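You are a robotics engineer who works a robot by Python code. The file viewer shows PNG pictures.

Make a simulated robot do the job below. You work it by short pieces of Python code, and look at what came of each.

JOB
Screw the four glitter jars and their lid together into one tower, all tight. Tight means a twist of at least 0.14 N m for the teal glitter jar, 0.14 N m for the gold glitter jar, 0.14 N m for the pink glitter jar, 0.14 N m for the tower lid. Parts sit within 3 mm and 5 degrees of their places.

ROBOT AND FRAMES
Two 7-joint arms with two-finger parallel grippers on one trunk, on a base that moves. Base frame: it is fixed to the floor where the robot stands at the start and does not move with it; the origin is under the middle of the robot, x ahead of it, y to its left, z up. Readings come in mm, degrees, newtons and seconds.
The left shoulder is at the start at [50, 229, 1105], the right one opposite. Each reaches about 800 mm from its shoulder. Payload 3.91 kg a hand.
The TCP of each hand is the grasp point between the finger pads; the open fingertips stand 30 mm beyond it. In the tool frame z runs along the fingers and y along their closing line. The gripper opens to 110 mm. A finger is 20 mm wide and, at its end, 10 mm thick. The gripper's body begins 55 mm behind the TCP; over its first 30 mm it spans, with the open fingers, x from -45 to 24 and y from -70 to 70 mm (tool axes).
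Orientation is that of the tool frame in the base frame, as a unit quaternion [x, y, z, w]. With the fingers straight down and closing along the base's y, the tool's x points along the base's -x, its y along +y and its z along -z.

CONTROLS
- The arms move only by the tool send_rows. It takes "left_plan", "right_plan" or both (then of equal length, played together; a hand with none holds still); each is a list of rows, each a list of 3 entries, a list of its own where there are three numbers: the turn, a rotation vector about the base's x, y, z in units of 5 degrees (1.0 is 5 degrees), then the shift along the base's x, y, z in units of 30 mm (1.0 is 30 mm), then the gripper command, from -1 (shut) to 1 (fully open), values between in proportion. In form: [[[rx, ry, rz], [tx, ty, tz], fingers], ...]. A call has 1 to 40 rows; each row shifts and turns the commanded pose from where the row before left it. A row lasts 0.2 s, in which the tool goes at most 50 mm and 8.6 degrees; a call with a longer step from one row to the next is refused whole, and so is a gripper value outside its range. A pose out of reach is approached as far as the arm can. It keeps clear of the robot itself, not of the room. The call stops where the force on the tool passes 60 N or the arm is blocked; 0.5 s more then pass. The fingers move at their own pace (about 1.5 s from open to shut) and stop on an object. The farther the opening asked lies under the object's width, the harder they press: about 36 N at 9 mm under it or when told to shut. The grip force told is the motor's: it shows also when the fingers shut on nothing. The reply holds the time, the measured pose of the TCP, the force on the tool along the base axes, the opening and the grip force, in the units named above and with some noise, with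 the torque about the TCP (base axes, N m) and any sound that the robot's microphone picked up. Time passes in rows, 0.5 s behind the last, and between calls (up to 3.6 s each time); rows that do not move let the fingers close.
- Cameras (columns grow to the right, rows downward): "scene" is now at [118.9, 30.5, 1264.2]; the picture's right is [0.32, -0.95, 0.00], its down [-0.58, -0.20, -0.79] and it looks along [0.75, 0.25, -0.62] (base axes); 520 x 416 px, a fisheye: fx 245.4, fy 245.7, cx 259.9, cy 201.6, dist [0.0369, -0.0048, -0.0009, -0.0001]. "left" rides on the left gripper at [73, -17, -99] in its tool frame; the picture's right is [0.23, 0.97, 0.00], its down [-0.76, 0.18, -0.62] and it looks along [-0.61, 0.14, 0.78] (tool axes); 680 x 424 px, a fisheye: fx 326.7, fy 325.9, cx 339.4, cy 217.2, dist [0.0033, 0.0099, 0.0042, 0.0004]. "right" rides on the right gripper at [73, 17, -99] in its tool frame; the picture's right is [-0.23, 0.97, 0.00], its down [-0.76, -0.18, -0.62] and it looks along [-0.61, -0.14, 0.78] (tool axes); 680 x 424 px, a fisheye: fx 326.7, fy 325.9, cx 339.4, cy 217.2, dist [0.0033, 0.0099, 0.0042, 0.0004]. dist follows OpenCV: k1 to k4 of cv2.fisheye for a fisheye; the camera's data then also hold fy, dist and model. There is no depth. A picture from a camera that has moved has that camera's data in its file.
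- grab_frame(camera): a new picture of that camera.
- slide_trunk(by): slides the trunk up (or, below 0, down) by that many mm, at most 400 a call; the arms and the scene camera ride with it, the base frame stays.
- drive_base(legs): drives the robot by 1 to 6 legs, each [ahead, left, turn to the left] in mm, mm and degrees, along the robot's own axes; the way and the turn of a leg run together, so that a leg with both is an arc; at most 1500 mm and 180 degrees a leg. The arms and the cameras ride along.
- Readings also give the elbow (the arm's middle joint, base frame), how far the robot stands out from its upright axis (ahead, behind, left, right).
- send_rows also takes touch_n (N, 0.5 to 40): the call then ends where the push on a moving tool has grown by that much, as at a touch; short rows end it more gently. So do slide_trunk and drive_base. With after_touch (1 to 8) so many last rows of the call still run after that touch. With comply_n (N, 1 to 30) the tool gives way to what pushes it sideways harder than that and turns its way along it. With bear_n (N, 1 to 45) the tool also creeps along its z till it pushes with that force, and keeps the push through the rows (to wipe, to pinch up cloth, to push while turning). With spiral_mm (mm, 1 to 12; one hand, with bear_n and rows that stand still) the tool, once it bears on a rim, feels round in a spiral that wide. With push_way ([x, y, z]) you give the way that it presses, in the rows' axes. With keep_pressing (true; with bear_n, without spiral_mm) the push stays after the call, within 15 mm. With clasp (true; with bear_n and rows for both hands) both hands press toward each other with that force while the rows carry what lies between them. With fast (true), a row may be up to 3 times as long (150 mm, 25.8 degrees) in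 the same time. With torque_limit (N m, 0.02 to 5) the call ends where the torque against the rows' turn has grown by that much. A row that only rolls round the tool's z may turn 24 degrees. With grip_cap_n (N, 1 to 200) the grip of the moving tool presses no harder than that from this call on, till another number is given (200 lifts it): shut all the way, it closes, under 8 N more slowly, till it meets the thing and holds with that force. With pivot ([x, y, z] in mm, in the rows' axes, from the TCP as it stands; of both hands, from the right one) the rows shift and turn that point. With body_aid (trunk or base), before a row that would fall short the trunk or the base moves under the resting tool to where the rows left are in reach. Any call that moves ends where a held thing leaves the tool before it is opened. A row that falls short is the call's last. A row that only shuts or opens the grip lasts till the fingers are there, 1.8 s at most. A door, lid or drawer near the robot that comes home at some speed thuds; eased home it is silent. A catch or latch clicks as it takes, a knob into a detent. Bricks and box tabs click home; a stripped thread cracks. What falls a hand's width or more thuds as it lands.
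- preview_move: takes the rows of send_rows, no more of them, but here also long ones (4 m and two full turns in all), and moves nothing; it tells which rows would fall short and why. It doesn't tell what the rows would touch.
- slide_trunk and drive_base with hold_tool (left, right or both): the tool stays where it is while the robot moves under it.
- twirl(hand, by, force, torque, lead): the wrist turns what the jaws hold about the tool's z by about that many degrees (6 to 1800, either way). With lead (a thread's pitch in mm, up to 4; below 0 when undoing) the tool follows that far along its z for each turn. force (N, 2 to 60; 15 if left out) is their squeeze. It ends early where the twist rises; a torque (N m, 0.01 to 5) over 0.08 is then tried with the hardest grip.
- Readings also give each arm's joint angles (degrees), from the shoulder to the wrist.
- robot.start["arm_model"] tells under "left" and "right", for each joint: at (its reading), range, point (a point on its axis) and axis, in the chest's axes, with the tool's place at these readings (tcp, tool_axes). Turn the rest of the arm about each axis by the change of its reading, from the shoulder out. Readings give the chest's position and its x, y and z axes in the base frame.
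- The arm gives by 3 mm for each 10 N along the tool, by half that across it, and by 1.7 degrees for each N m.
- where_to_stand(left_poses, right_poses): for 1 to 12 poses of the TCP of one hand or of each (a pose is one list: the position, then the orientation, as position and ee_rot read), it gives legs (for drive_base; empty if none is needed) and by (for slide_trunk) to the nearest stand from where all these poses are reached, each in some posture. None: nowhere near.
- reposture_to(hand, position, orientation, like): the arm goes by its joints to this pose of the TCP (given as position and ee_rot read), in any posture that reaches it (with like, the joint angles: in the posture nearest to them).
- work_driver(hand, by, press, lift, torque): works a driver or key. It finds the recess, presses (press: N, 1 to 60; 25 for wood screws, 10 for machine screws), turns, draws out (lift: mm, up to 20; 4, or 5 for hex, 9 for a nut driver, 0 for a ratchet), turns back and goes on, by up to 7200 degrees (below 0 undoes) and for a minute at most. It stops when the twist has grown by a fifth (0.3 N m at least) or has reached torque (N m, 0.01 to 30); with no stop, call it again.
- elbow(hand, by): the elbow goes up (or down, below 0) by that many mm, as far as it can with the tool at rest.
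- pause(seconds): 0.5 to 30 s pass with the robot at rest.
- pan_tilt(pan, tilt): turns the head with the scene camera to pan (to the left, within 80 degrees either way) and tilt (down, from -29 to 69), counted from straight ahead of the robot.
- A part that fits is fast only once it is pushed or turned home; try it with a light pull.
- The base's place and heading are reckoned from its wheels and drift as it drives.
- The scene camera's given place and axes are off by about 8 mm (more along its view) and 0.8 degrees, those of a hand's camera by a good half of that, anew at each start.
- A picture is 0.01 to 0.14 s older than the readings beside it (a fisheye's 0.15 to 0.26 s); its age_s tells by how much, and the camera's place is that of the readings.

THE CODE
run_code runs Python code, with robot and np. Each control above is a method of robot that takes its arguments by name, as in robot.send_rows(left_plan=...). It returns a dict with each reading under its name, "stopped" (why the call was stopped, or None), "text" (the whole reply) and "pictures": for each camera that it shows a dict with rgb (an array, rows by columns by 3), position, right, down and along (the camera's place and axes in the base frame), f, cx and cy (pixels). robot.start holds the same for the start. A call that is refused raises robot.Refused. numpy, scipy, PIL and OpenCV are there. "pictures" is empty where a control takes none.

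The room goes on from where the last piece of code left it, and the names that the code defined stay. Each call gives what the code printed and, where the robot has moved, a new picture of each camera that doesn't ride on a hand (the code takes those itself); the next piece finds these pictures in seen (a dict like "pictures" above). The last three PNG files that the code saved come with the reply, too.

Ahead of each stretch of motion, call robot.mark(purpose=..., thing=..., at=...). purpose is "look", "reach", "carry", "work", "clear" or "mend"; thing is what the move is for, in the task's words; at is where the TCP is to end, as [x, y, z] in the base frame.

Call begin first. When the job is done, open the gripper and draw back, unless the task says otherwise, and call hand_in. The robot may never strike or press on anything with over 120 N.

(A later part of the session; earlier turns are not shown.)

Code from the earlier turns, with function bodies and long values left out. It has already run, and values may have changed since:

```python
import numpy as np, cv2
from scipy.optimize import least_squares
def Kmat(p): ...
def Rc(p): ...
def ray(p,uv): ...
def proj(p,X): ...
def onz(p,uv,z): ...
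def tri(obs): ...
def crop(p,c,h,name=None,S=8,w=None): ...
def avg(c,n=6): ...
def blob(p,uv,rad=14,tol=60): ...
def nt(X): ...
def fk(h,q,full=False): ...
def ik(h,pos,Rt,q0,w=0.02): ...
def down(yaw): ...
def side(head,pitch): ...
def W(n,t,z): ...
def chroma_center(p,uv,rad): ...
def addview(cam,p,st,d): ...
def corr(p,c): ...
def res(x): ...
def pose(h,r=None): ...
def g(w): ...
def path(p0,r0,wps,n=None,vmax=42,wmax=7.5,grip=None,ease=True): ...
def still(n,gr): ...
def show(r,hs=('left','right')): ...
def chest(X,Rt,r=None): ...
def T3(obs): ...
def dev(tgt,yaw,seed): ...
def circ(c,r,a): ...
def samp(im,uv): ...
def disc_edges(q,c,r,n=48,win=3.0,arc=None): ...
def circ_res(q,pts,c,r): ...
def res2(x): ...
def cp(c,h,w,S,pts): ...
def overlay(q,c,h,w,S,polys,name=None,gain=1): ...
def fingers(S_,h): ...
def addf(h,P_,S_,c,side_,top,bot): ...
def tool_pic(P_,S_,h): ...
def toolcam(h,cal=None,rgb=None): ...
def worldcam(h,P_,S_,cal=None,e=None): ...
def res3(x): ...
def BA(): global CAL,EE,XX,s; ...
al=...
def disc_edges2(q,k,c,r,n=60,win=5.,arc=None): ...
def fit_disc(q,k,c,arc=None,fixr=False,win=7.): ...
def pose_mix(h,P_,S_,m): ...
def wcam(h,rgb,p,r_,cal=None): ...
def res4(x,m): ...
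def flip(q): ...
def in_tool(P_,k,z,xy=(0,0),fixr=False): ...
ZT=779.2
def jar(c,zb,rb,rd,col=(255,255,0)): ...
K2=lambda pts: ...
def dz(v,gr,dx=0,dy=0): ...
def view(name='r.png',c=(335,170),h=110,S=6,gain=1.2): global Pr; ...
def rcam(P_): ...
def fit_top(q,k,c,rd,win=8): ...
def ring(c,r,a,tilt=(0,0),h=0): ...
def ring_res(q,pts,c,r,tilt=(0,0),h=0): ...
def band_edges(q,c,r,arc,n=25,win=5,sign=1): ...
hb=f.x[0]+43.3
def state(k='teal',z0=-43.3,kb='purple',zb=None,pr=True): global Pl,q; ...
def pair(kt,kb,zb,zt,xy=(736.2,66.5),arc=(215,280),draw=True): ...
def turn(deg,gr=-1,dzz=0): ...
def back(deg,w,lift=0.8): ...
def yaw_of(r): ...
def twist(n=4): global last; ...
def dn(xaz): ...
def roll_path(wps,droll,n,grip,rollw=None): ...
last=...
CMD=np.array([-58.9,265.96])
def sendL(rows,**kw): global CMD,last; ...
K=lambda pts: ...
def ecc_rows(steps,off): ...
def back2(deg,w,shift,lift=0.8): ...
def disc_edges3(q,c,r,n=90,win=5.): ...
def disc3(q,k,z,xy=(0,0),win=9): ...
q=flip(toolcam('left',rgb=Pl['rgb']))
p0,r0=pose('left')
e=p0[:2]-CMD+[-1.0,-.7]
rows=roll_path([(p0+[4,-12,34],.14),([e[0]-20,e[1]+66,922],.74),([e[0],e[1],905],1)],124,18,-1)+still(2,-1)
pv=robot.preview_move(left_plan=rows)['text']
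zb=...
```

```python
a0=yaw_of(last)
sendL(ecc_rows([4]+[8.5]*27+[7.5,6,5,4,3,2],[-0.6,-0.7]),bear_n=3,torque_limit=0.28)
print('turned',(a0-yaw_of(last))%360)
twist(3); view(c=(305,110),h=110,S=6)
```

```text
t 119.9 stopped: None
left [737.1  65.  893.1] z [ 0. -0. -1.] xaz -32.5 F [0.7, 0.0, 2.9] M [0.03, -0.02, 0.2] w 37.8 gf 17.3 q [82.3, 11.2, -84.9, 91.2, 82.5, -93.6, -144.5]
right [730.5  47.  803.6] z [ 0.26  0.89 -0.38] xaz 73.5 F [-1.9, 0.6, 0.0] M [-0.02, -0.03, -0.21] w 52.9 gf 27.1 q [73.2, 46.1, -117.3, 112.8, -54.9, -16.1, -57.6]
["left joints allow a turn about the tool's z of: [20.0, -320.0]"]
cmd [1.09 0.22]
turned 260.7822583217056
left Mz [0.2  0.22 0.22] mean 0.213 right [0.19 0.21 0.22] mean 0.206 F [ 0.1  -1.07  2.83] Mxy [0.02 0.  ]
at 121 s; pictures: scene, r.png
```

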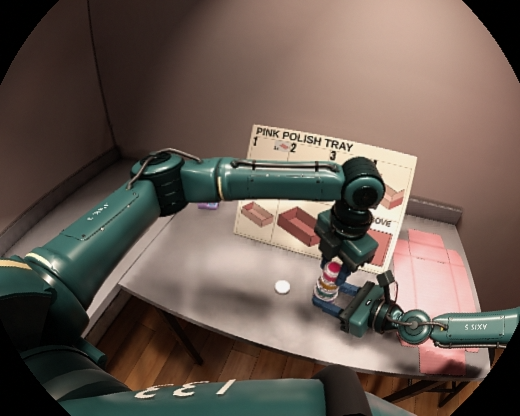

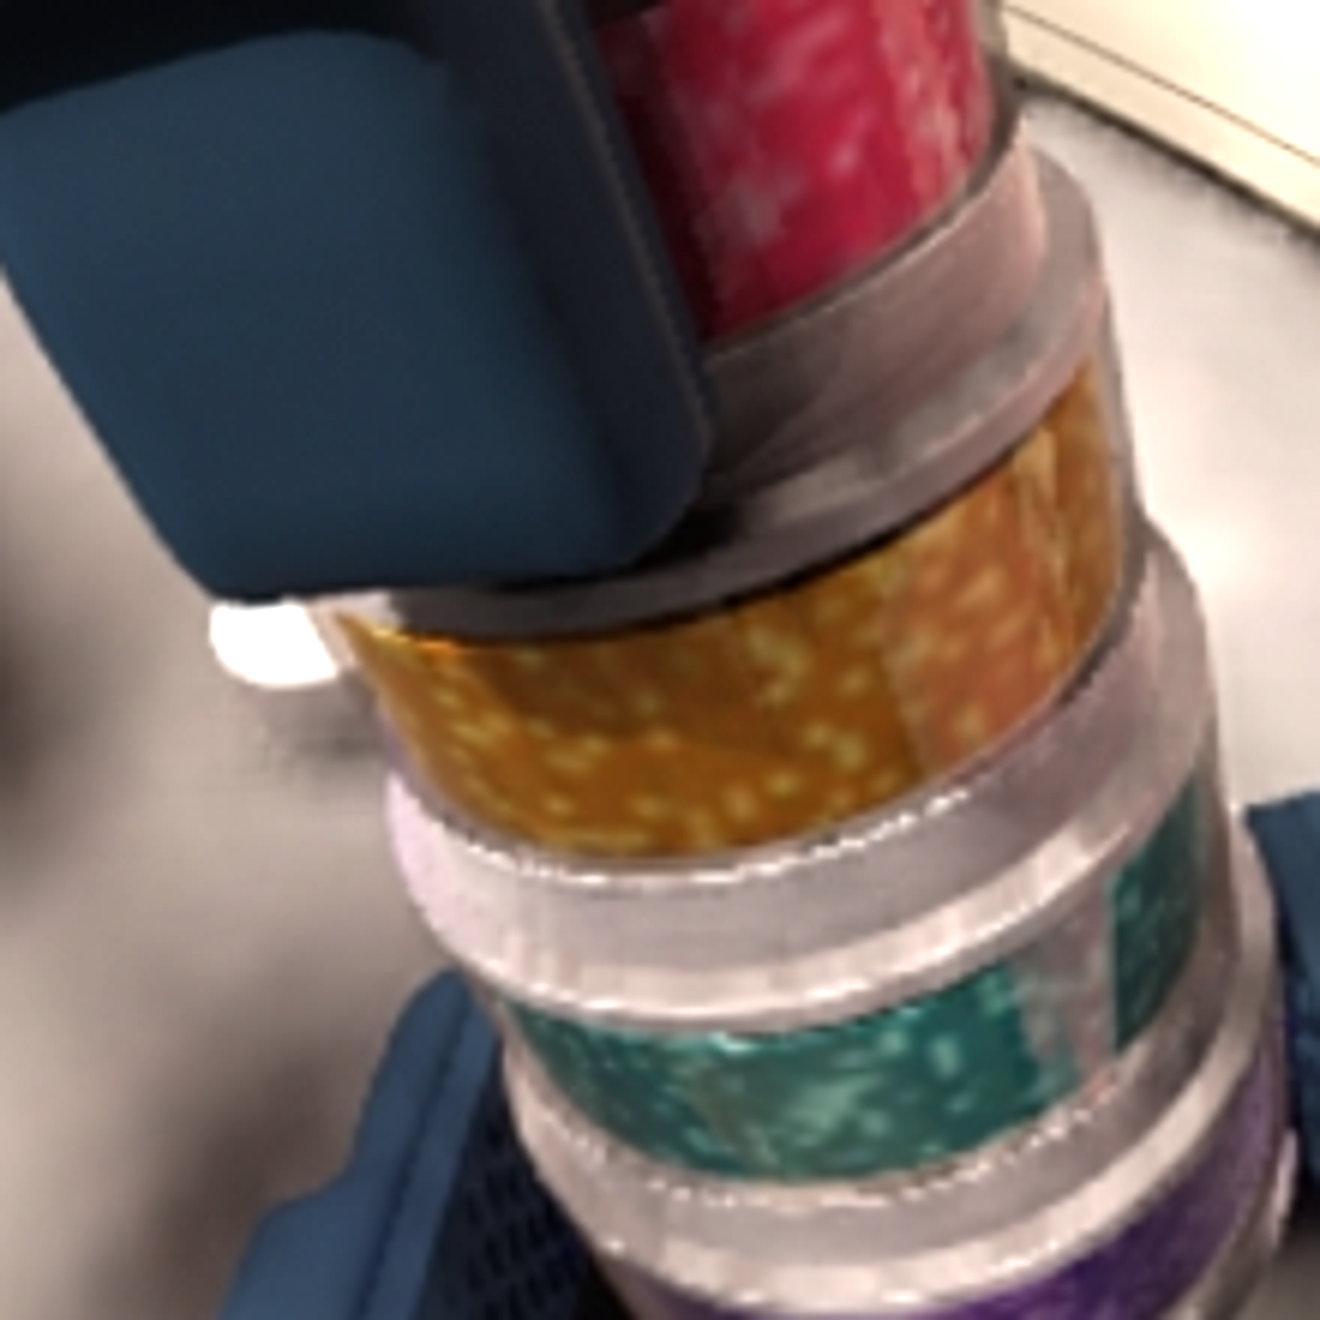

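```python
p0,r0=pose('left')
robot.mark(purpose='clear',thing='pink glitter jar',at=list(map(float,p0+[0,0,35])))
sendL([[[0,0,0],[0,0,0],g(52)],dz(13,g(52)),dz(20,g(52))],grip_cap_n=20)
p0,r0=pose('left'); ax=p0[:2]-CMD; G=ax+[-26.3,94.0]
rows=roll_path([(p0+[-3,10,5],.13),([G[0]+5,G[1]-18,925],.5),([G[0],G[1],836],1)],130,18,g(52))+still(2,g(52))
pv=robot.preview_move(left_plan=rows)['text']; print(pv)
if pv.startswith('every'):
    robot.mark(purpose='reach',thing='tower lid',at=[float(G[0]),float(G[1]),812.])
    sendL(rows)
    Pl=avg('left'); q=flip(toolcam('left',rgb=Pl['rgb'])); print(pose_mix('left',Pl,last,1)[0])
    z=pose('left')[0][2]-ZT
    overlay(q,(340,140),70,90,7,[(circ([0,0,-z],17.2,al),(255,0,0)),(circ([0,0,-z+10],17.2,al),(255,0,0))],'l.png'); view(c=(305,110),h=110,gain=1); SPpink=Pr
```

```text
t 122.7 stopped: None
left [737.1  67.  926.3] z [ 0. -0. -1.] xaz -32.6 F [-0.3, 0.6, -0.5] M [-0.02, -0.02, 0.04] w 52.0 gf 0.0 q [85.0, 11.0, -82.3, 91.4, 85.2, -96.6, -144.3]
right [730.6  47.  803.6] z [ 0.26  0.89 -0.38] xaz 73.6 F [0.3, 0.3, 0.2] M [0.01, -0.01, 0.02] w 52.9 gf 27.6 q [72.9, 46.3, -116.8, 112.7, -55.5, -15.5, -57.2]
["left joints allow a turn about the tool's z of: [20.0, -320.0]"]
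cmd [1.09 0.22]
every row is in reach
t 126.8 stopped: None
left [711.8 160.2 834.8] z [-0.  0. -1.] xaz 97.1 F [-1.0, 0.2, -0.5] M [0.0, -0.02, 0.04] w 52.0 gf 0.1 q [71.9, 27.9, -82.8, 102.8, 74.2, -92.4, -20.9]
right [730.6  47.  803.6] z [ 0.26  0.89 -0.37] xaz 73.6 F [0.5, -0.1, 0.2] M [0.04, -0.06, -0.01] w 52.9 gf 27.8 q [73.2, 46.3, -117.0, 112.9, -55.3, -15.5, -57.3]
["left joints allow a turn about the tool's z of: [150.0, -200.0]"]
cmd [-26.3  94. ]
[710.   159.55 833.51]
at 127 s; pictures: scene, l.png, r.png
```

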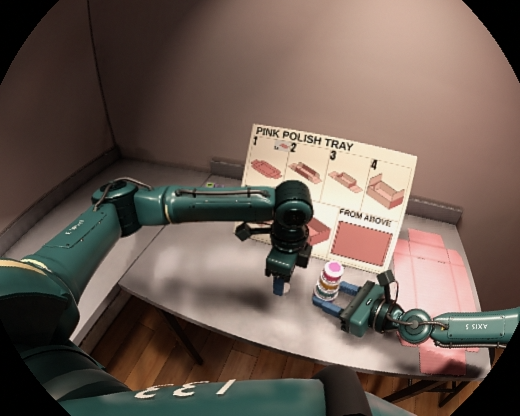

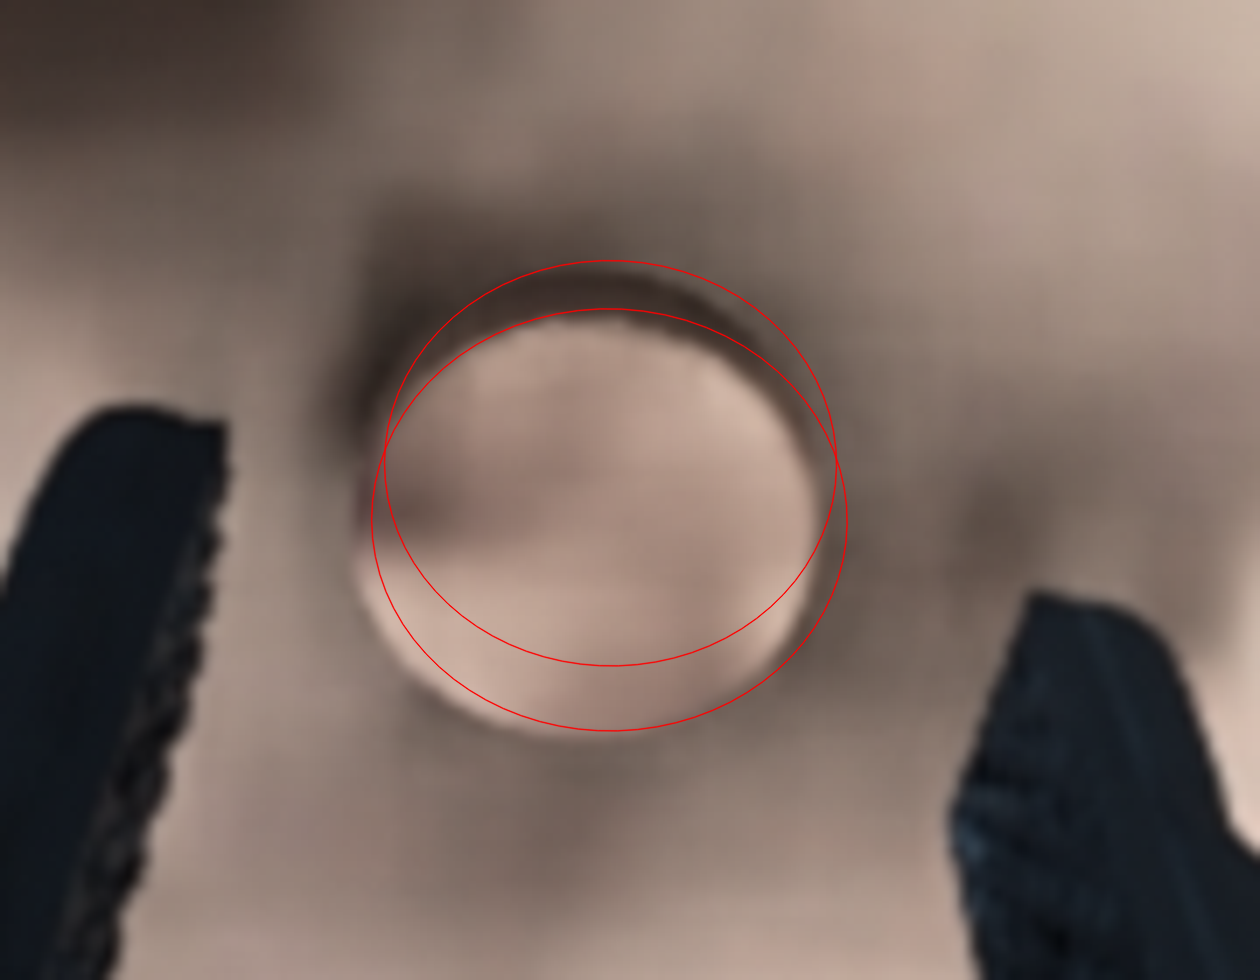

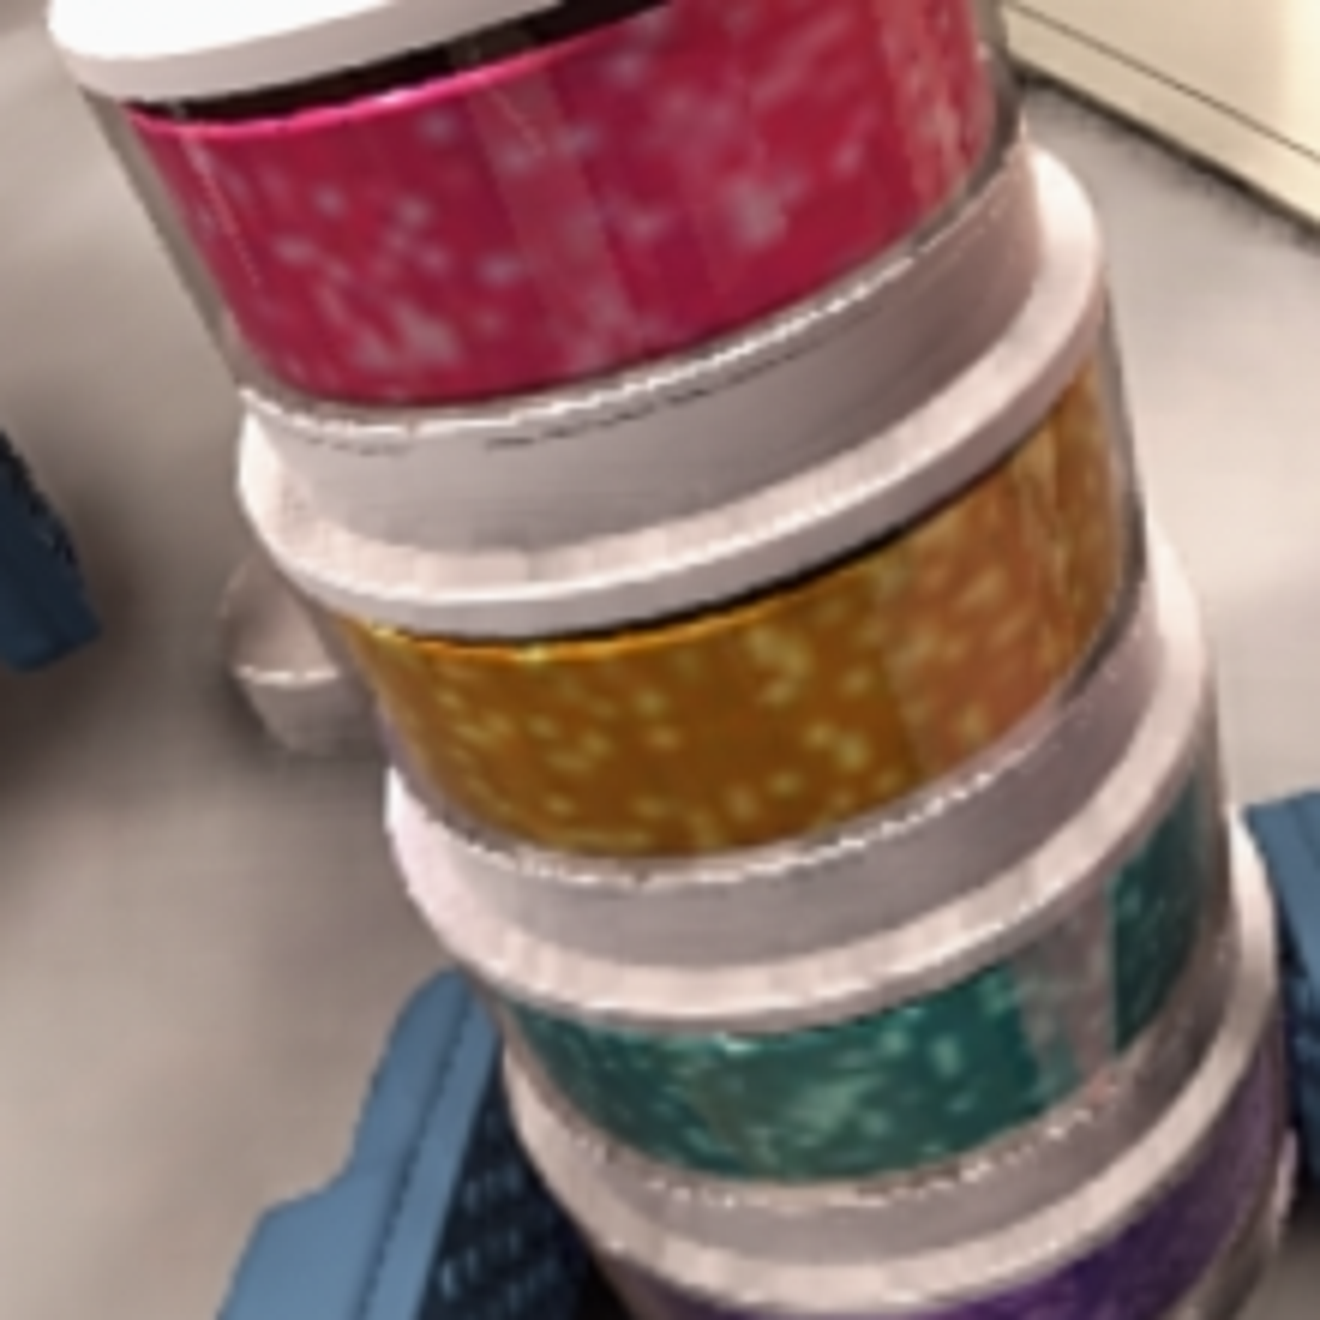

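```python
def grad_edges(q,c,r,arc=(0,356),n=90,win=4,minc=12,sign=-1):
    im=q['rgb'].astype(float); a=np.radians(np.linspace(*arc,n)); pts=proj(q,circ(c,r,a)); tg=proj(q,circ(c,r,a+.01))-pts; cc=proj(q,c)[0]; out=[]
    for u,t in zip(pts,tg):
        nn=np.array([t[1],-t[0]]); nn/=np.linalg.norm(nn); nn*=np.sign(nn@(u-cc))
        s_=np.arange(-win,win+.01,.25); uv=u+np.outer(s_,nn); L=samp(im,uv)@[.299,.587,.114]
        gr=np.convolve(np.gradient(L),np.hanning(9)/4,'same'); gr=gr*sign if sign else np.abs(gr); i=np.argmax(gr)
        if i<3 or i>len(L)-4 or gr[i]*8<minc: continue
        out.append(uv[i])
    return np.array(out)
def lidfit(q,z,xy,r=17.0,win=5,**kw):
    x=np.array([xy[0],xy[1],r])
    for w_ in (win,3,2.5):
        e=grad_edges(q,[x[0],x[1],z],x[2],win=w_,**kw); f=least_squares(lambda x:circ_res(q,e,[x[0],x[1],z],x[2]),x,loss='soft_l1',f_scale=.3); x=f.x
    return x,len(e),f.fun.std().round(2)
for zt in (-44,-45,-46): print(zt,lidfit(q,zt,(-1,1.5)))
x=lidfit(q,-45,(-1,1.5))[0]
e=grad_edges(q,[x[0],x[1],-54.5],x[2],arc=(-40,10),n=15,win=3,sign=1); f=least_squares(lambda z:circ_res(q,e,[x[0],x[1],z[0]],x[2]),[-55]); print('bottom',f.x,len(e))
overlay(q,(340,140),70,90,7,[(circ([x[0],x[1],f.x[0]],x[2],al),(255,0,0)),(circ([x[0],x[1],-45],x[2],al),(255,0,0))],'l.png',gain=1.3)
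```

```text
-44 (array([-0.35,  1.79, 16.72]), 83, np.float64(0.36))
-45 (array([-0.84,  1.69, 16.84]), 83, np.float64(0.35))
-46 (array([-1.33,  1.61, 16.95]), 83, np.float64(0.35))
bottom [-56.24] 14
at 127 s; pictures: l.png
```

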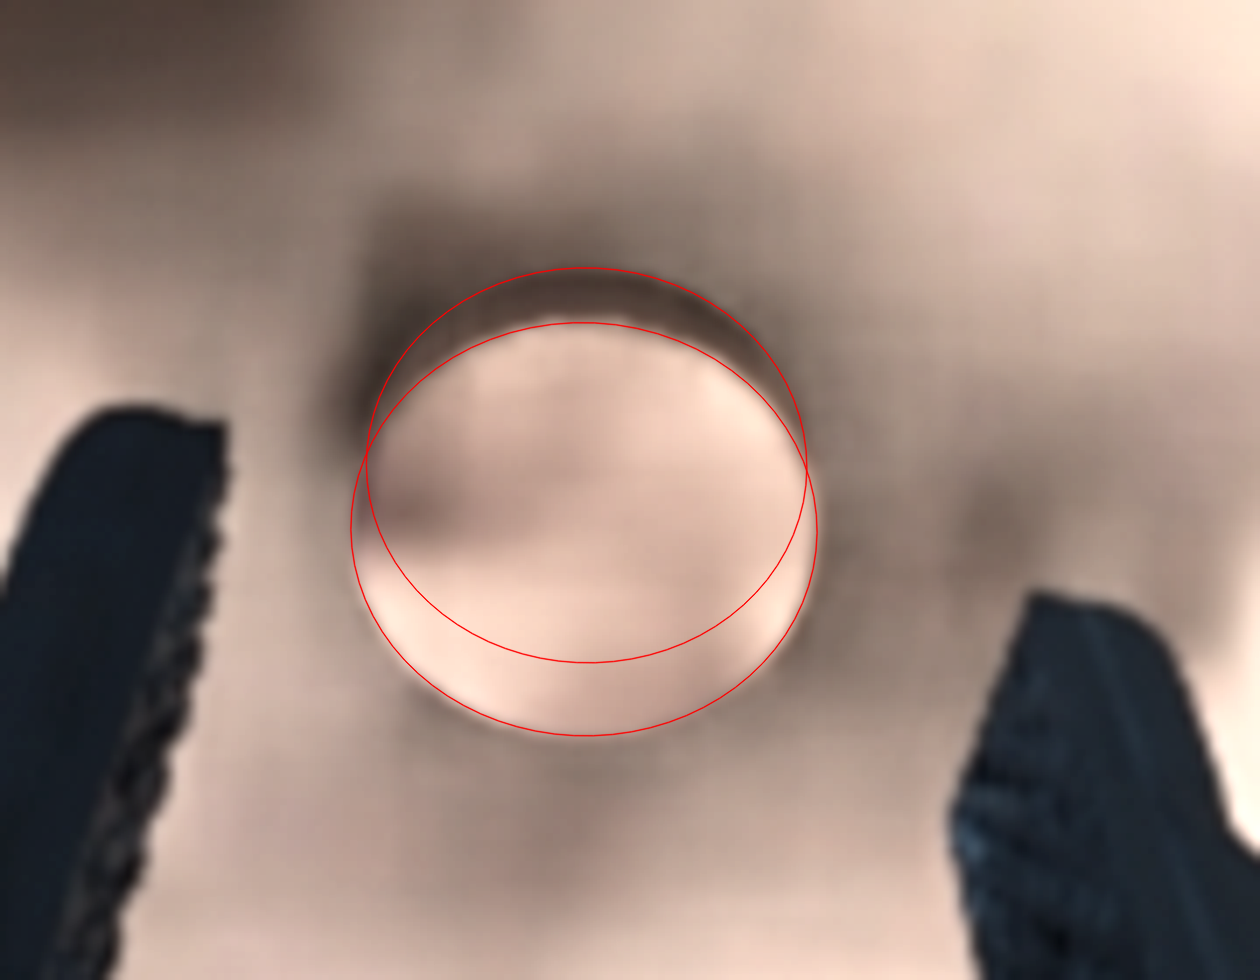

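```python
p0,r0=pose('left'); d=r0.apply([-1.1,-1.65,0])+[0,0,-22.8]
sendL(path(p0,r0,[(p0+d,r0)],n=6,grip=g(44))+still(1,g(44)),touch_n=4)
Pl=avg('left'); q=flip(toolcam('left',rgb=Pl['rgb']))
for zt in (-22,-23,-24): print(zt,lidfit(q,zt,(0,0),win=6))
x=lidfit(q,-23,(0,0),win=6)[0]
overlay(q,(340,165),70,90,7,[(circ([x[0],x[1],-33],x[2],al),(255,0,0)),(circ([x[0],x[1],-23],x[2],al),(255,0,0))],'a.png',gain=1.5)
if last['stopped'] is None and np.abs(x[:2]).max()<1.6:
    sendL([[[0,0,0],[0,0,0],-1]]+still(2,-1),grip_cap_n=20)
    Pl=avg('left'); q=flip(toolcam('left',rgb=Pl['rgb']))
    for zt in (-22,-23,-24): print(zt,lidfit(q,zt,(0,0),win=6))
    overlay(q,(340,165),70,90,7,[(circ([0,0,-33],17,al),(255,0,0)),(circ([0,0,-23],17,al),(255,0,0))],'l.png',gain=1.5)
```

```text
t 128.5 stopped: None
left [707.3 158.8 812.5] z [-0.  0. -1.] xaz 97.1 F [0.6, 0.4, 0.6] M [0.0, 0.0, 0.0] w 44.5 gf 0.0 q [69.6, 27.8, -84.2, 102.1, 71.7, -90.3, -21.0]
right [730.6  47.  803.6] z [ 0.26  0.89 -0.37] xaz 73.6 F [0.0, 0.0, 0.7] M [0.02, -0.01, 0.0] w 52.9 gf 27.6 q [73.2, 46.3, -117.0, 112.9, -55.2, -15.5, -57.3]
["left joints allow a turn about the tool's z of: [150.0, -210.0]"]
cmd [-27.8   92.71]
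-22 (array([ 0.39, -1.18, 16.93]), 85, np.float64(0.41))
-23 (array([-0.18, -1.31, 17.08]), 86, np.float64(0.45))
-24 (array([-0.75, -1.45, 17.21]), 86, np.float64(0.45))
t 129.7 stopped: None
left [707.3 158.8 812.3] z [-0.  0. -1.] xaz 97.1 F [0.4, 0.5, 0.8] M [0.0, -0.02, 0.01] w 33.1 gf 17.8 q [69.6, 27.8, -84.2, 102.1, 71.7, -90.2, -21.0]
right [730.6  47.  803.6] z [ 0.26  0.89 -0.37] xaz 73.6 F [0.1, -0.3, -1.0] M [-0.02, 0.01, -0.02] w 52.9 gf 27.4 q [73.2, 46.3, -117.0, 112.9, -55.3, -15.5, -57.3]
["left joints allow a turn about the tool's z of: [150.0, -210.0]"]
cmd [-27.8   92.71]
-22 (array([ 0.05,  0.13, 17.02]), 83, np.float64(0.5))
-23 (array([-0.53, -0.  , 17.15]), 83, np.float64(0.5))
-24 (array([-1.11, -0.12, 17.28]), 83, np.float64(0.5))
at 130 s; pictures: scene, a.png, l.png
```

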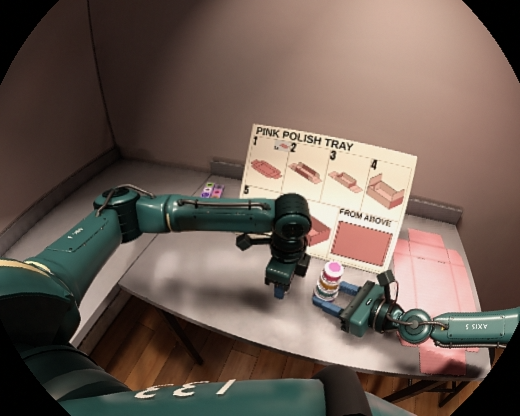

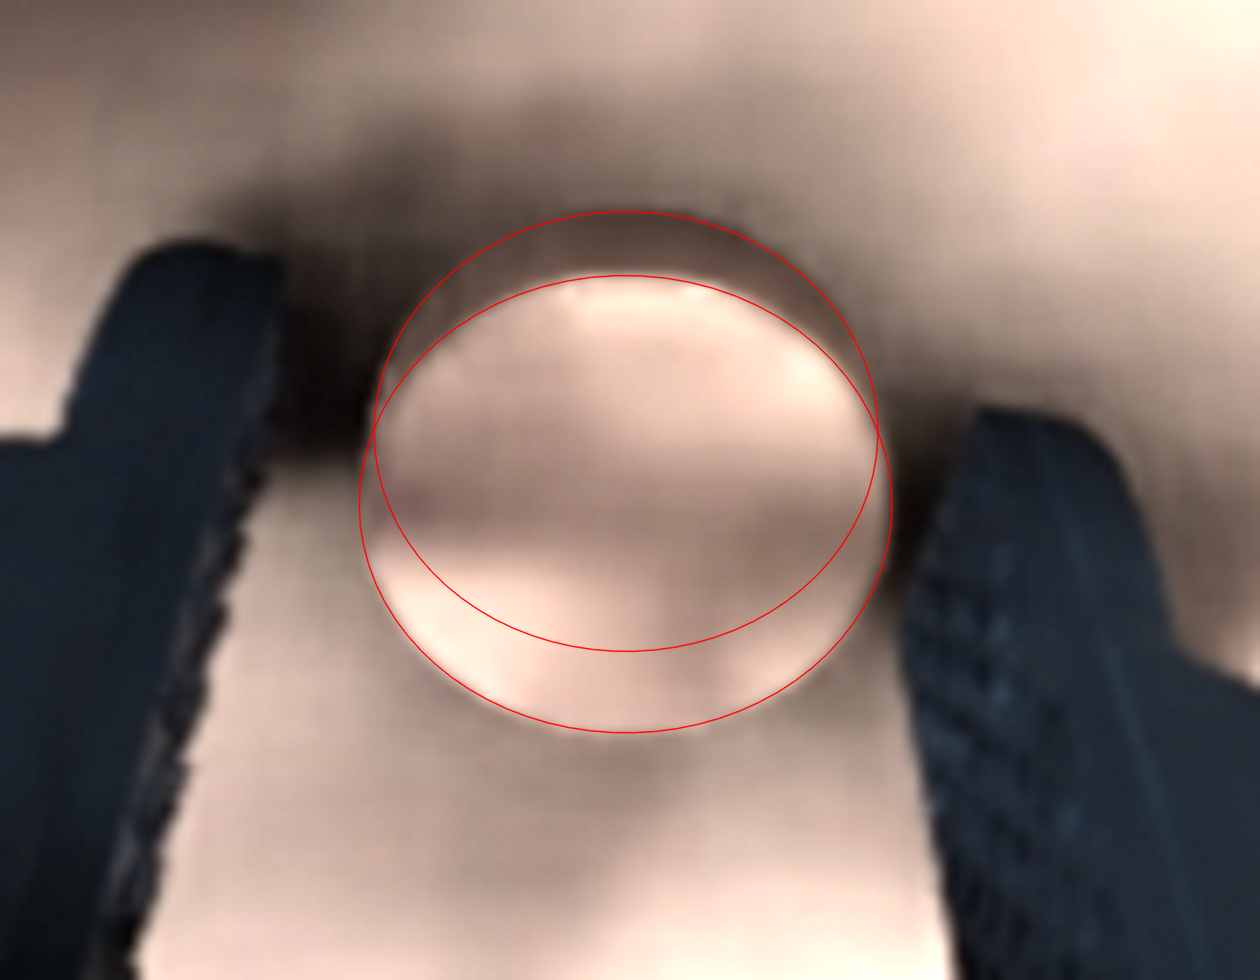

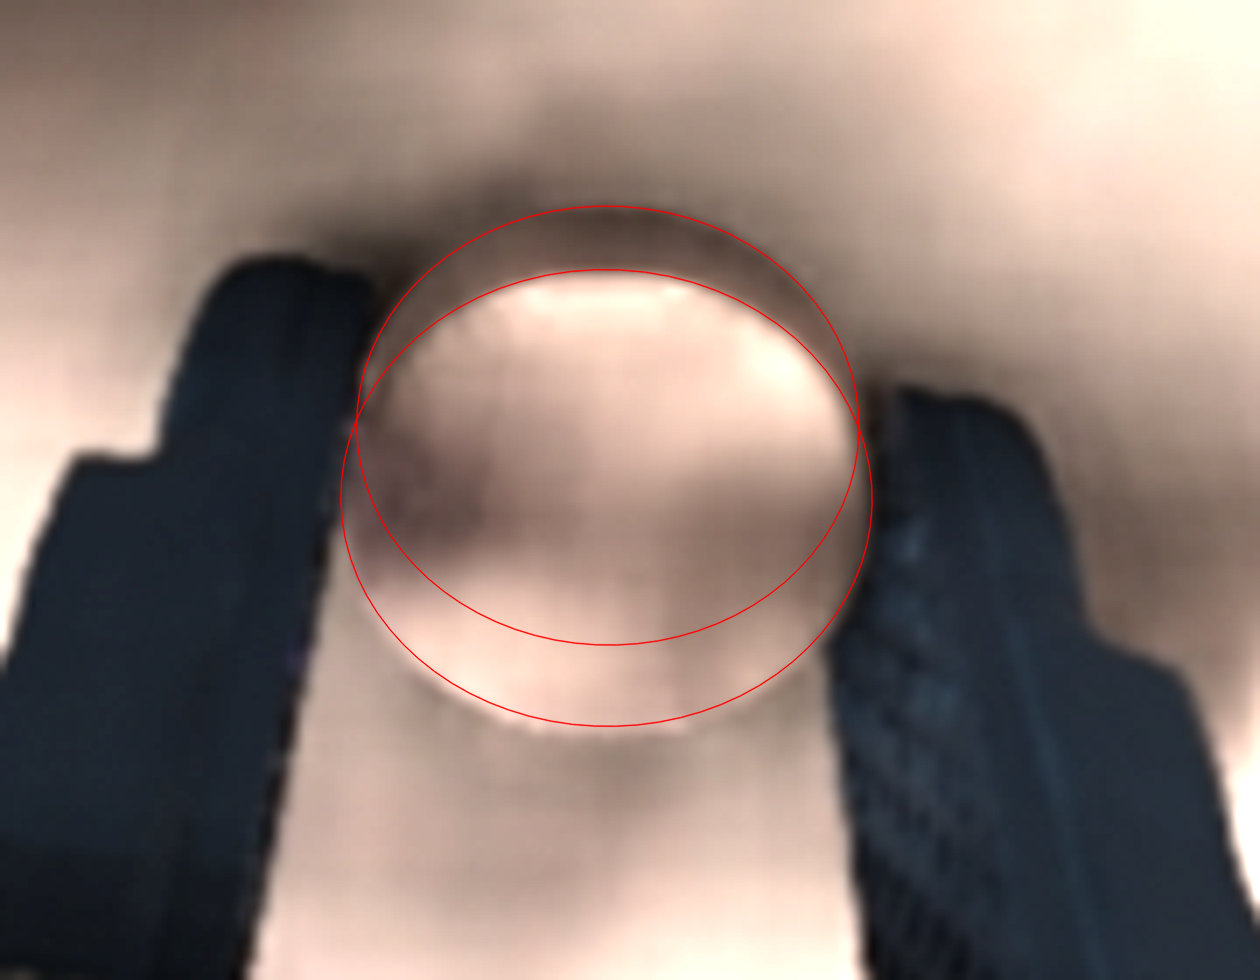

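```python
p0,r0=pose('left'); e=p0[:2]-CMD+[-0.1,0.1]
rows=roll_path([([p0[0]+3,p0[1]-12,915],.48),([e[0]-12,e[1]+40,940],.74),([e[0],e[1],927],1)],123,17,-1)+still(2,-1)
pv=robot.preview_move(left_plan=rows)['text']; print(pv)
def lidstate():
    global Pl,q
    Pl=avg('left',4); q=flip(toolcam('left',rgb=Pl['rgb'])); x=lidfit(q,-22.6,(-.3,0),win=4,sign=0); print('lid',x)
    zp=pose_mix('left',Pl,last,1)[0][2]+1.2; zb=858.2-(pose('left')[0][2]+zp)/2; y=[0,0]
    for w_ in (6,4):
        e=band_edges(q,[y[0],y[1],zb+hb],19.5,(-25,45),win=w_); f=least_squares(lambda x:circ_res(q,e,[x[0],x[1],zb+hb],19.5),y,loss='soft_l1',f_scale=.3); y=f.x
    print('pink',y,round(zb,1),len(e),f.fun.std().round(2)); x=x[0]
    overlay(q,(340,150),85,90,7,[(circ([x[0],x[1],-32.6],x[2],al),(255,0,0)),(circ([x[0],x[1],-22.6],x[2],al),(255,0,0))]+jar(y,zb,19.5,12.4),'l.png')
    return x,y
if pv.startswith('every'):
    robot.mark(purpose='carry',thing='tower lid',at=[736.,66.,921.])
    sendL(rows); x,y=lidstate()
```

```text
every row is in reach
t 133.6 stopped: None
left [735.1  66.2 928. ] z [-0. -0. -1.] xaz -139.8 F [0.1, 0.4, 0.0] M [-0.03, 0.0, 0.0] w 33.1 gf 17.3 q [82.3, 10.5, -79.2, 91.6, 82.7, -99.4, 108.4]
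right [730.5  47.  803.6] z [ 0.26  0.89 -0.37] xaz 73.6 F [0.1, -0.3, 0.1] M [0.01, 0.01, 0.0] w 52.9 gf 27.5 q [72.5, 46.3, -116.6, 112.5, -55.9, -15.4, -57.0]
["left joints allow a turn about the tool's z of: [280.0, -60.0]"]
cmd [-0.1  0.1]
lid (array([-0.13, -0.16, 17.14]), 81, np.float64(0.58))
pink [-1.46 -0.06] -69.3 25 0.1
at 134 s; pictures: scene, l.png
```

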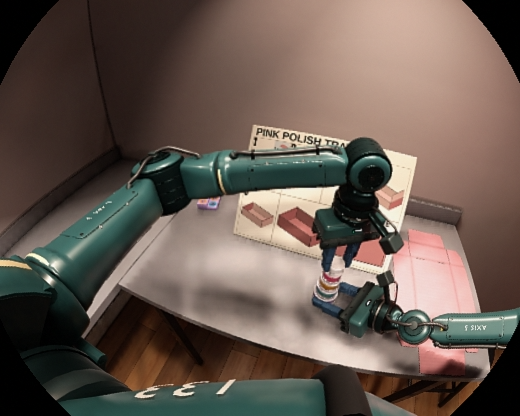

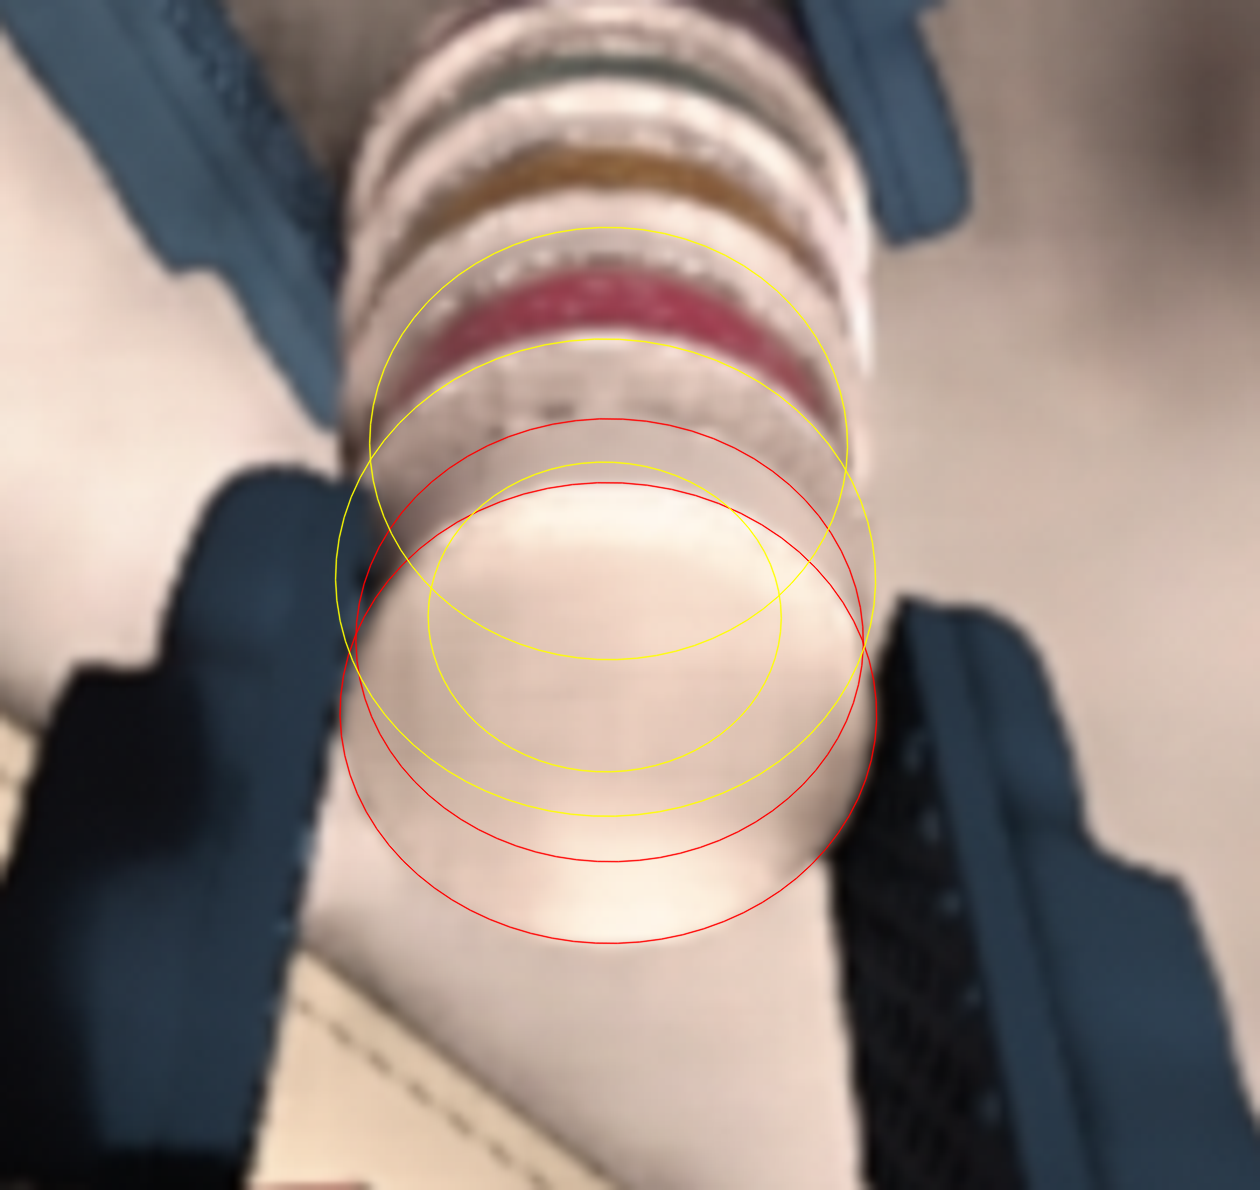

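```python
sendL([dz(-2.2,-1,.5,.4),dz(-2.0,-1,.4,.35)]+still(1,-1))
x,y=lidstate()
dd=pose('left')[1].apply([y[0]-x[0],-(y[1]-x[1]),0]); print(dd)
if np.linalg.norm(dd)<1.5:
    sendL([dz(-.8,-1,float(dd[0])*.7,float(dd[1])*.7),dz(-.6,-1)]+still(5,-1),bear_n=4)
    x,y=lidstate()
```

```text
t 134.3 stopped: None
left [736.8  66.2 923.9] z [-0. -0. -1.] xaz -139.9 F [-0.5, 0.4, 0.7] M [0.03, 0.0, 0.0] w 33.1 gf 17.1 q [82.0, 10.5, -79.5, 91.3, 82.4, -99.1, 108.1]
right [730.5  47.  803.6] z [ 0.26  0.89 -0.37] xaz 73.6 F [0.2, 0.3, -0.6] M [-0.02, -0.01, 0.02] w 52.9 gf 27.6 q [72.6, 46.3, -116.6, 112.5, -55.9, -15.4, -57.0]
["left joints allow a turn about the tool's z of: [280.0, -60.0]"]
cmd [0.8  0.85]
lid (array([-0.14, -0.15, 17.16]), 80, np.float64(0.56))
pink [-0.38 -0.24] -65.4 25 0.13
[ 0.13  0.22 -0.  ]
t 136.1 stopped: None
left [736.5  66.4 920.3] z [-0. -0. -1.] xaz -139.9 F [-0.3, 0.4, 4.3] M [-0.03, 0.04, -0.01] w 33.1 gf 17.2 q [81.6, 10.6, -79.7, 91.3, 82.0, -98.8, 107.9]
right [730.6  46.9 803.6] z [ 0.26  0.89 -0.37] xaz 73.6 F [0.4, -0.6, -0.5] M [0.02, 0.0, 0.01] w 52.9 gf 27.9 q [72.5, 46.3, -116.5, 112.5, -56.0, -15.4, -57.0]
["left joints allow a turn about the tool's z of: [280.0, -70.0]"]
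cmd [0.89 1.01]
lid (array([-0.15, -0.14, 17.19]), 80, np.float64(0.6))
pink [ 0.12 -0.07] -61.9 25 0.13
at 136 s; pictures: scene, l.png
```

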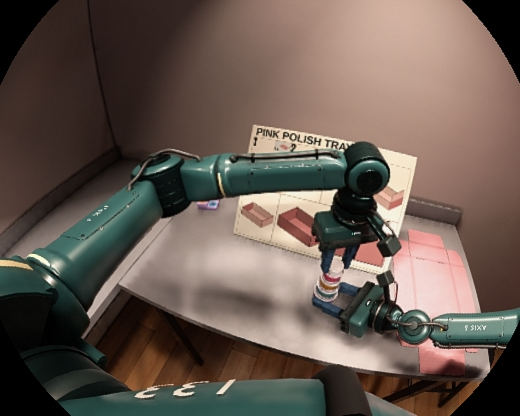

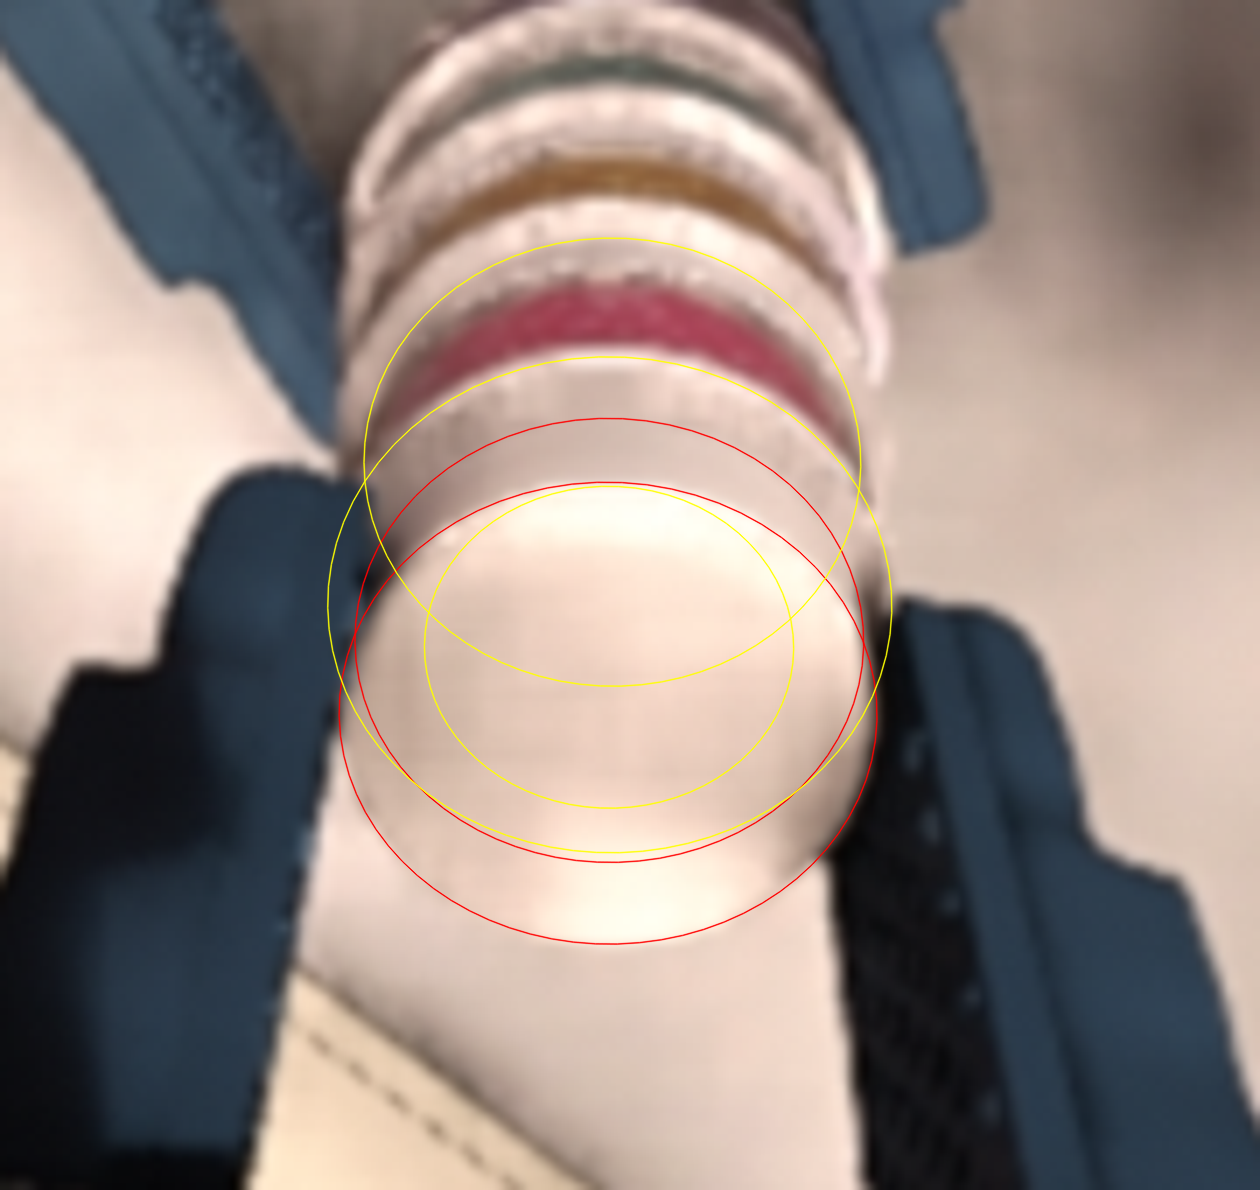

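```python
robot.mark(purpose='work',thing='tower lid',at=[736.5,66.4,917.])
sendL([turn(5)]+[turn(11.4)]*23+[turn(4.8)],bear_n=4,torque_limit=0.12)
if last['stopped'] is None:
    sendL(back2(286,43,np.array([0,0.]),lift=1.5),grip_cap_n=20)
    x,y=lidstate(); view(c=(305,110),h=110,S=5)
```

```text
t 141.6 stopped: None
left [735.9  67.  917.9] z [ 0.  0. -1.] xaz -51.8 F [-0.5, 0.3, 3.0] M [-0.03, 0.02, 0.08] w 33.1 gf 17.3 q [84.6, 11.2, -83.6, 91.8, 84.6, -95.4, -163.3]
right [730.6  47.  803.6] z [ 0.26  0.89 -0.38] xaz 73.4 F [-0.3, 0.4, -0.4] M [-0.02, 0.0, -0.06] w 52.9 gf 27.9 q [72.6, 46.2, -116.7, 112.5, -55.8, -15.5, -57.1]
["left joints allow a turn about the tool's z of: [0.0, -340.0]"]
cmd [0.89 1.01]
t 146.1 stopped: None
left [736.1  66.6 918.2] z [ 0. -0. -1.] xaz -125.8 F [-0.2, 0.2, -0.4] M [-0.01, 0.05, 0.02] w 33.1 gf 17.4 q [79.5, 10.4, -77.7, 91.5, 80.0, -100.2, 121.8]
right [730.7  47.  803.6] z [ 0.26  0.89 -0.38] xaz 73.4 F [0.2, 0.6, 0.1] M [0.0, 0.01, 0.01] w 52.9 gf 27.3 q [72.3, 46.2, -116.4, 112.3, -56.1, -15.4, -56.9]
["left joints allow a turn about the tool's z of: [290.0, -50.0]"]
cmd [0.89 1.01]
lid (array([-0.51, -0.11, 17.15]), 73, np.float64(0.69))
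pink [-0.37 -0.22] -60.0 25 0.21
at 146 s; pictures: scene, l.png, r.png
```

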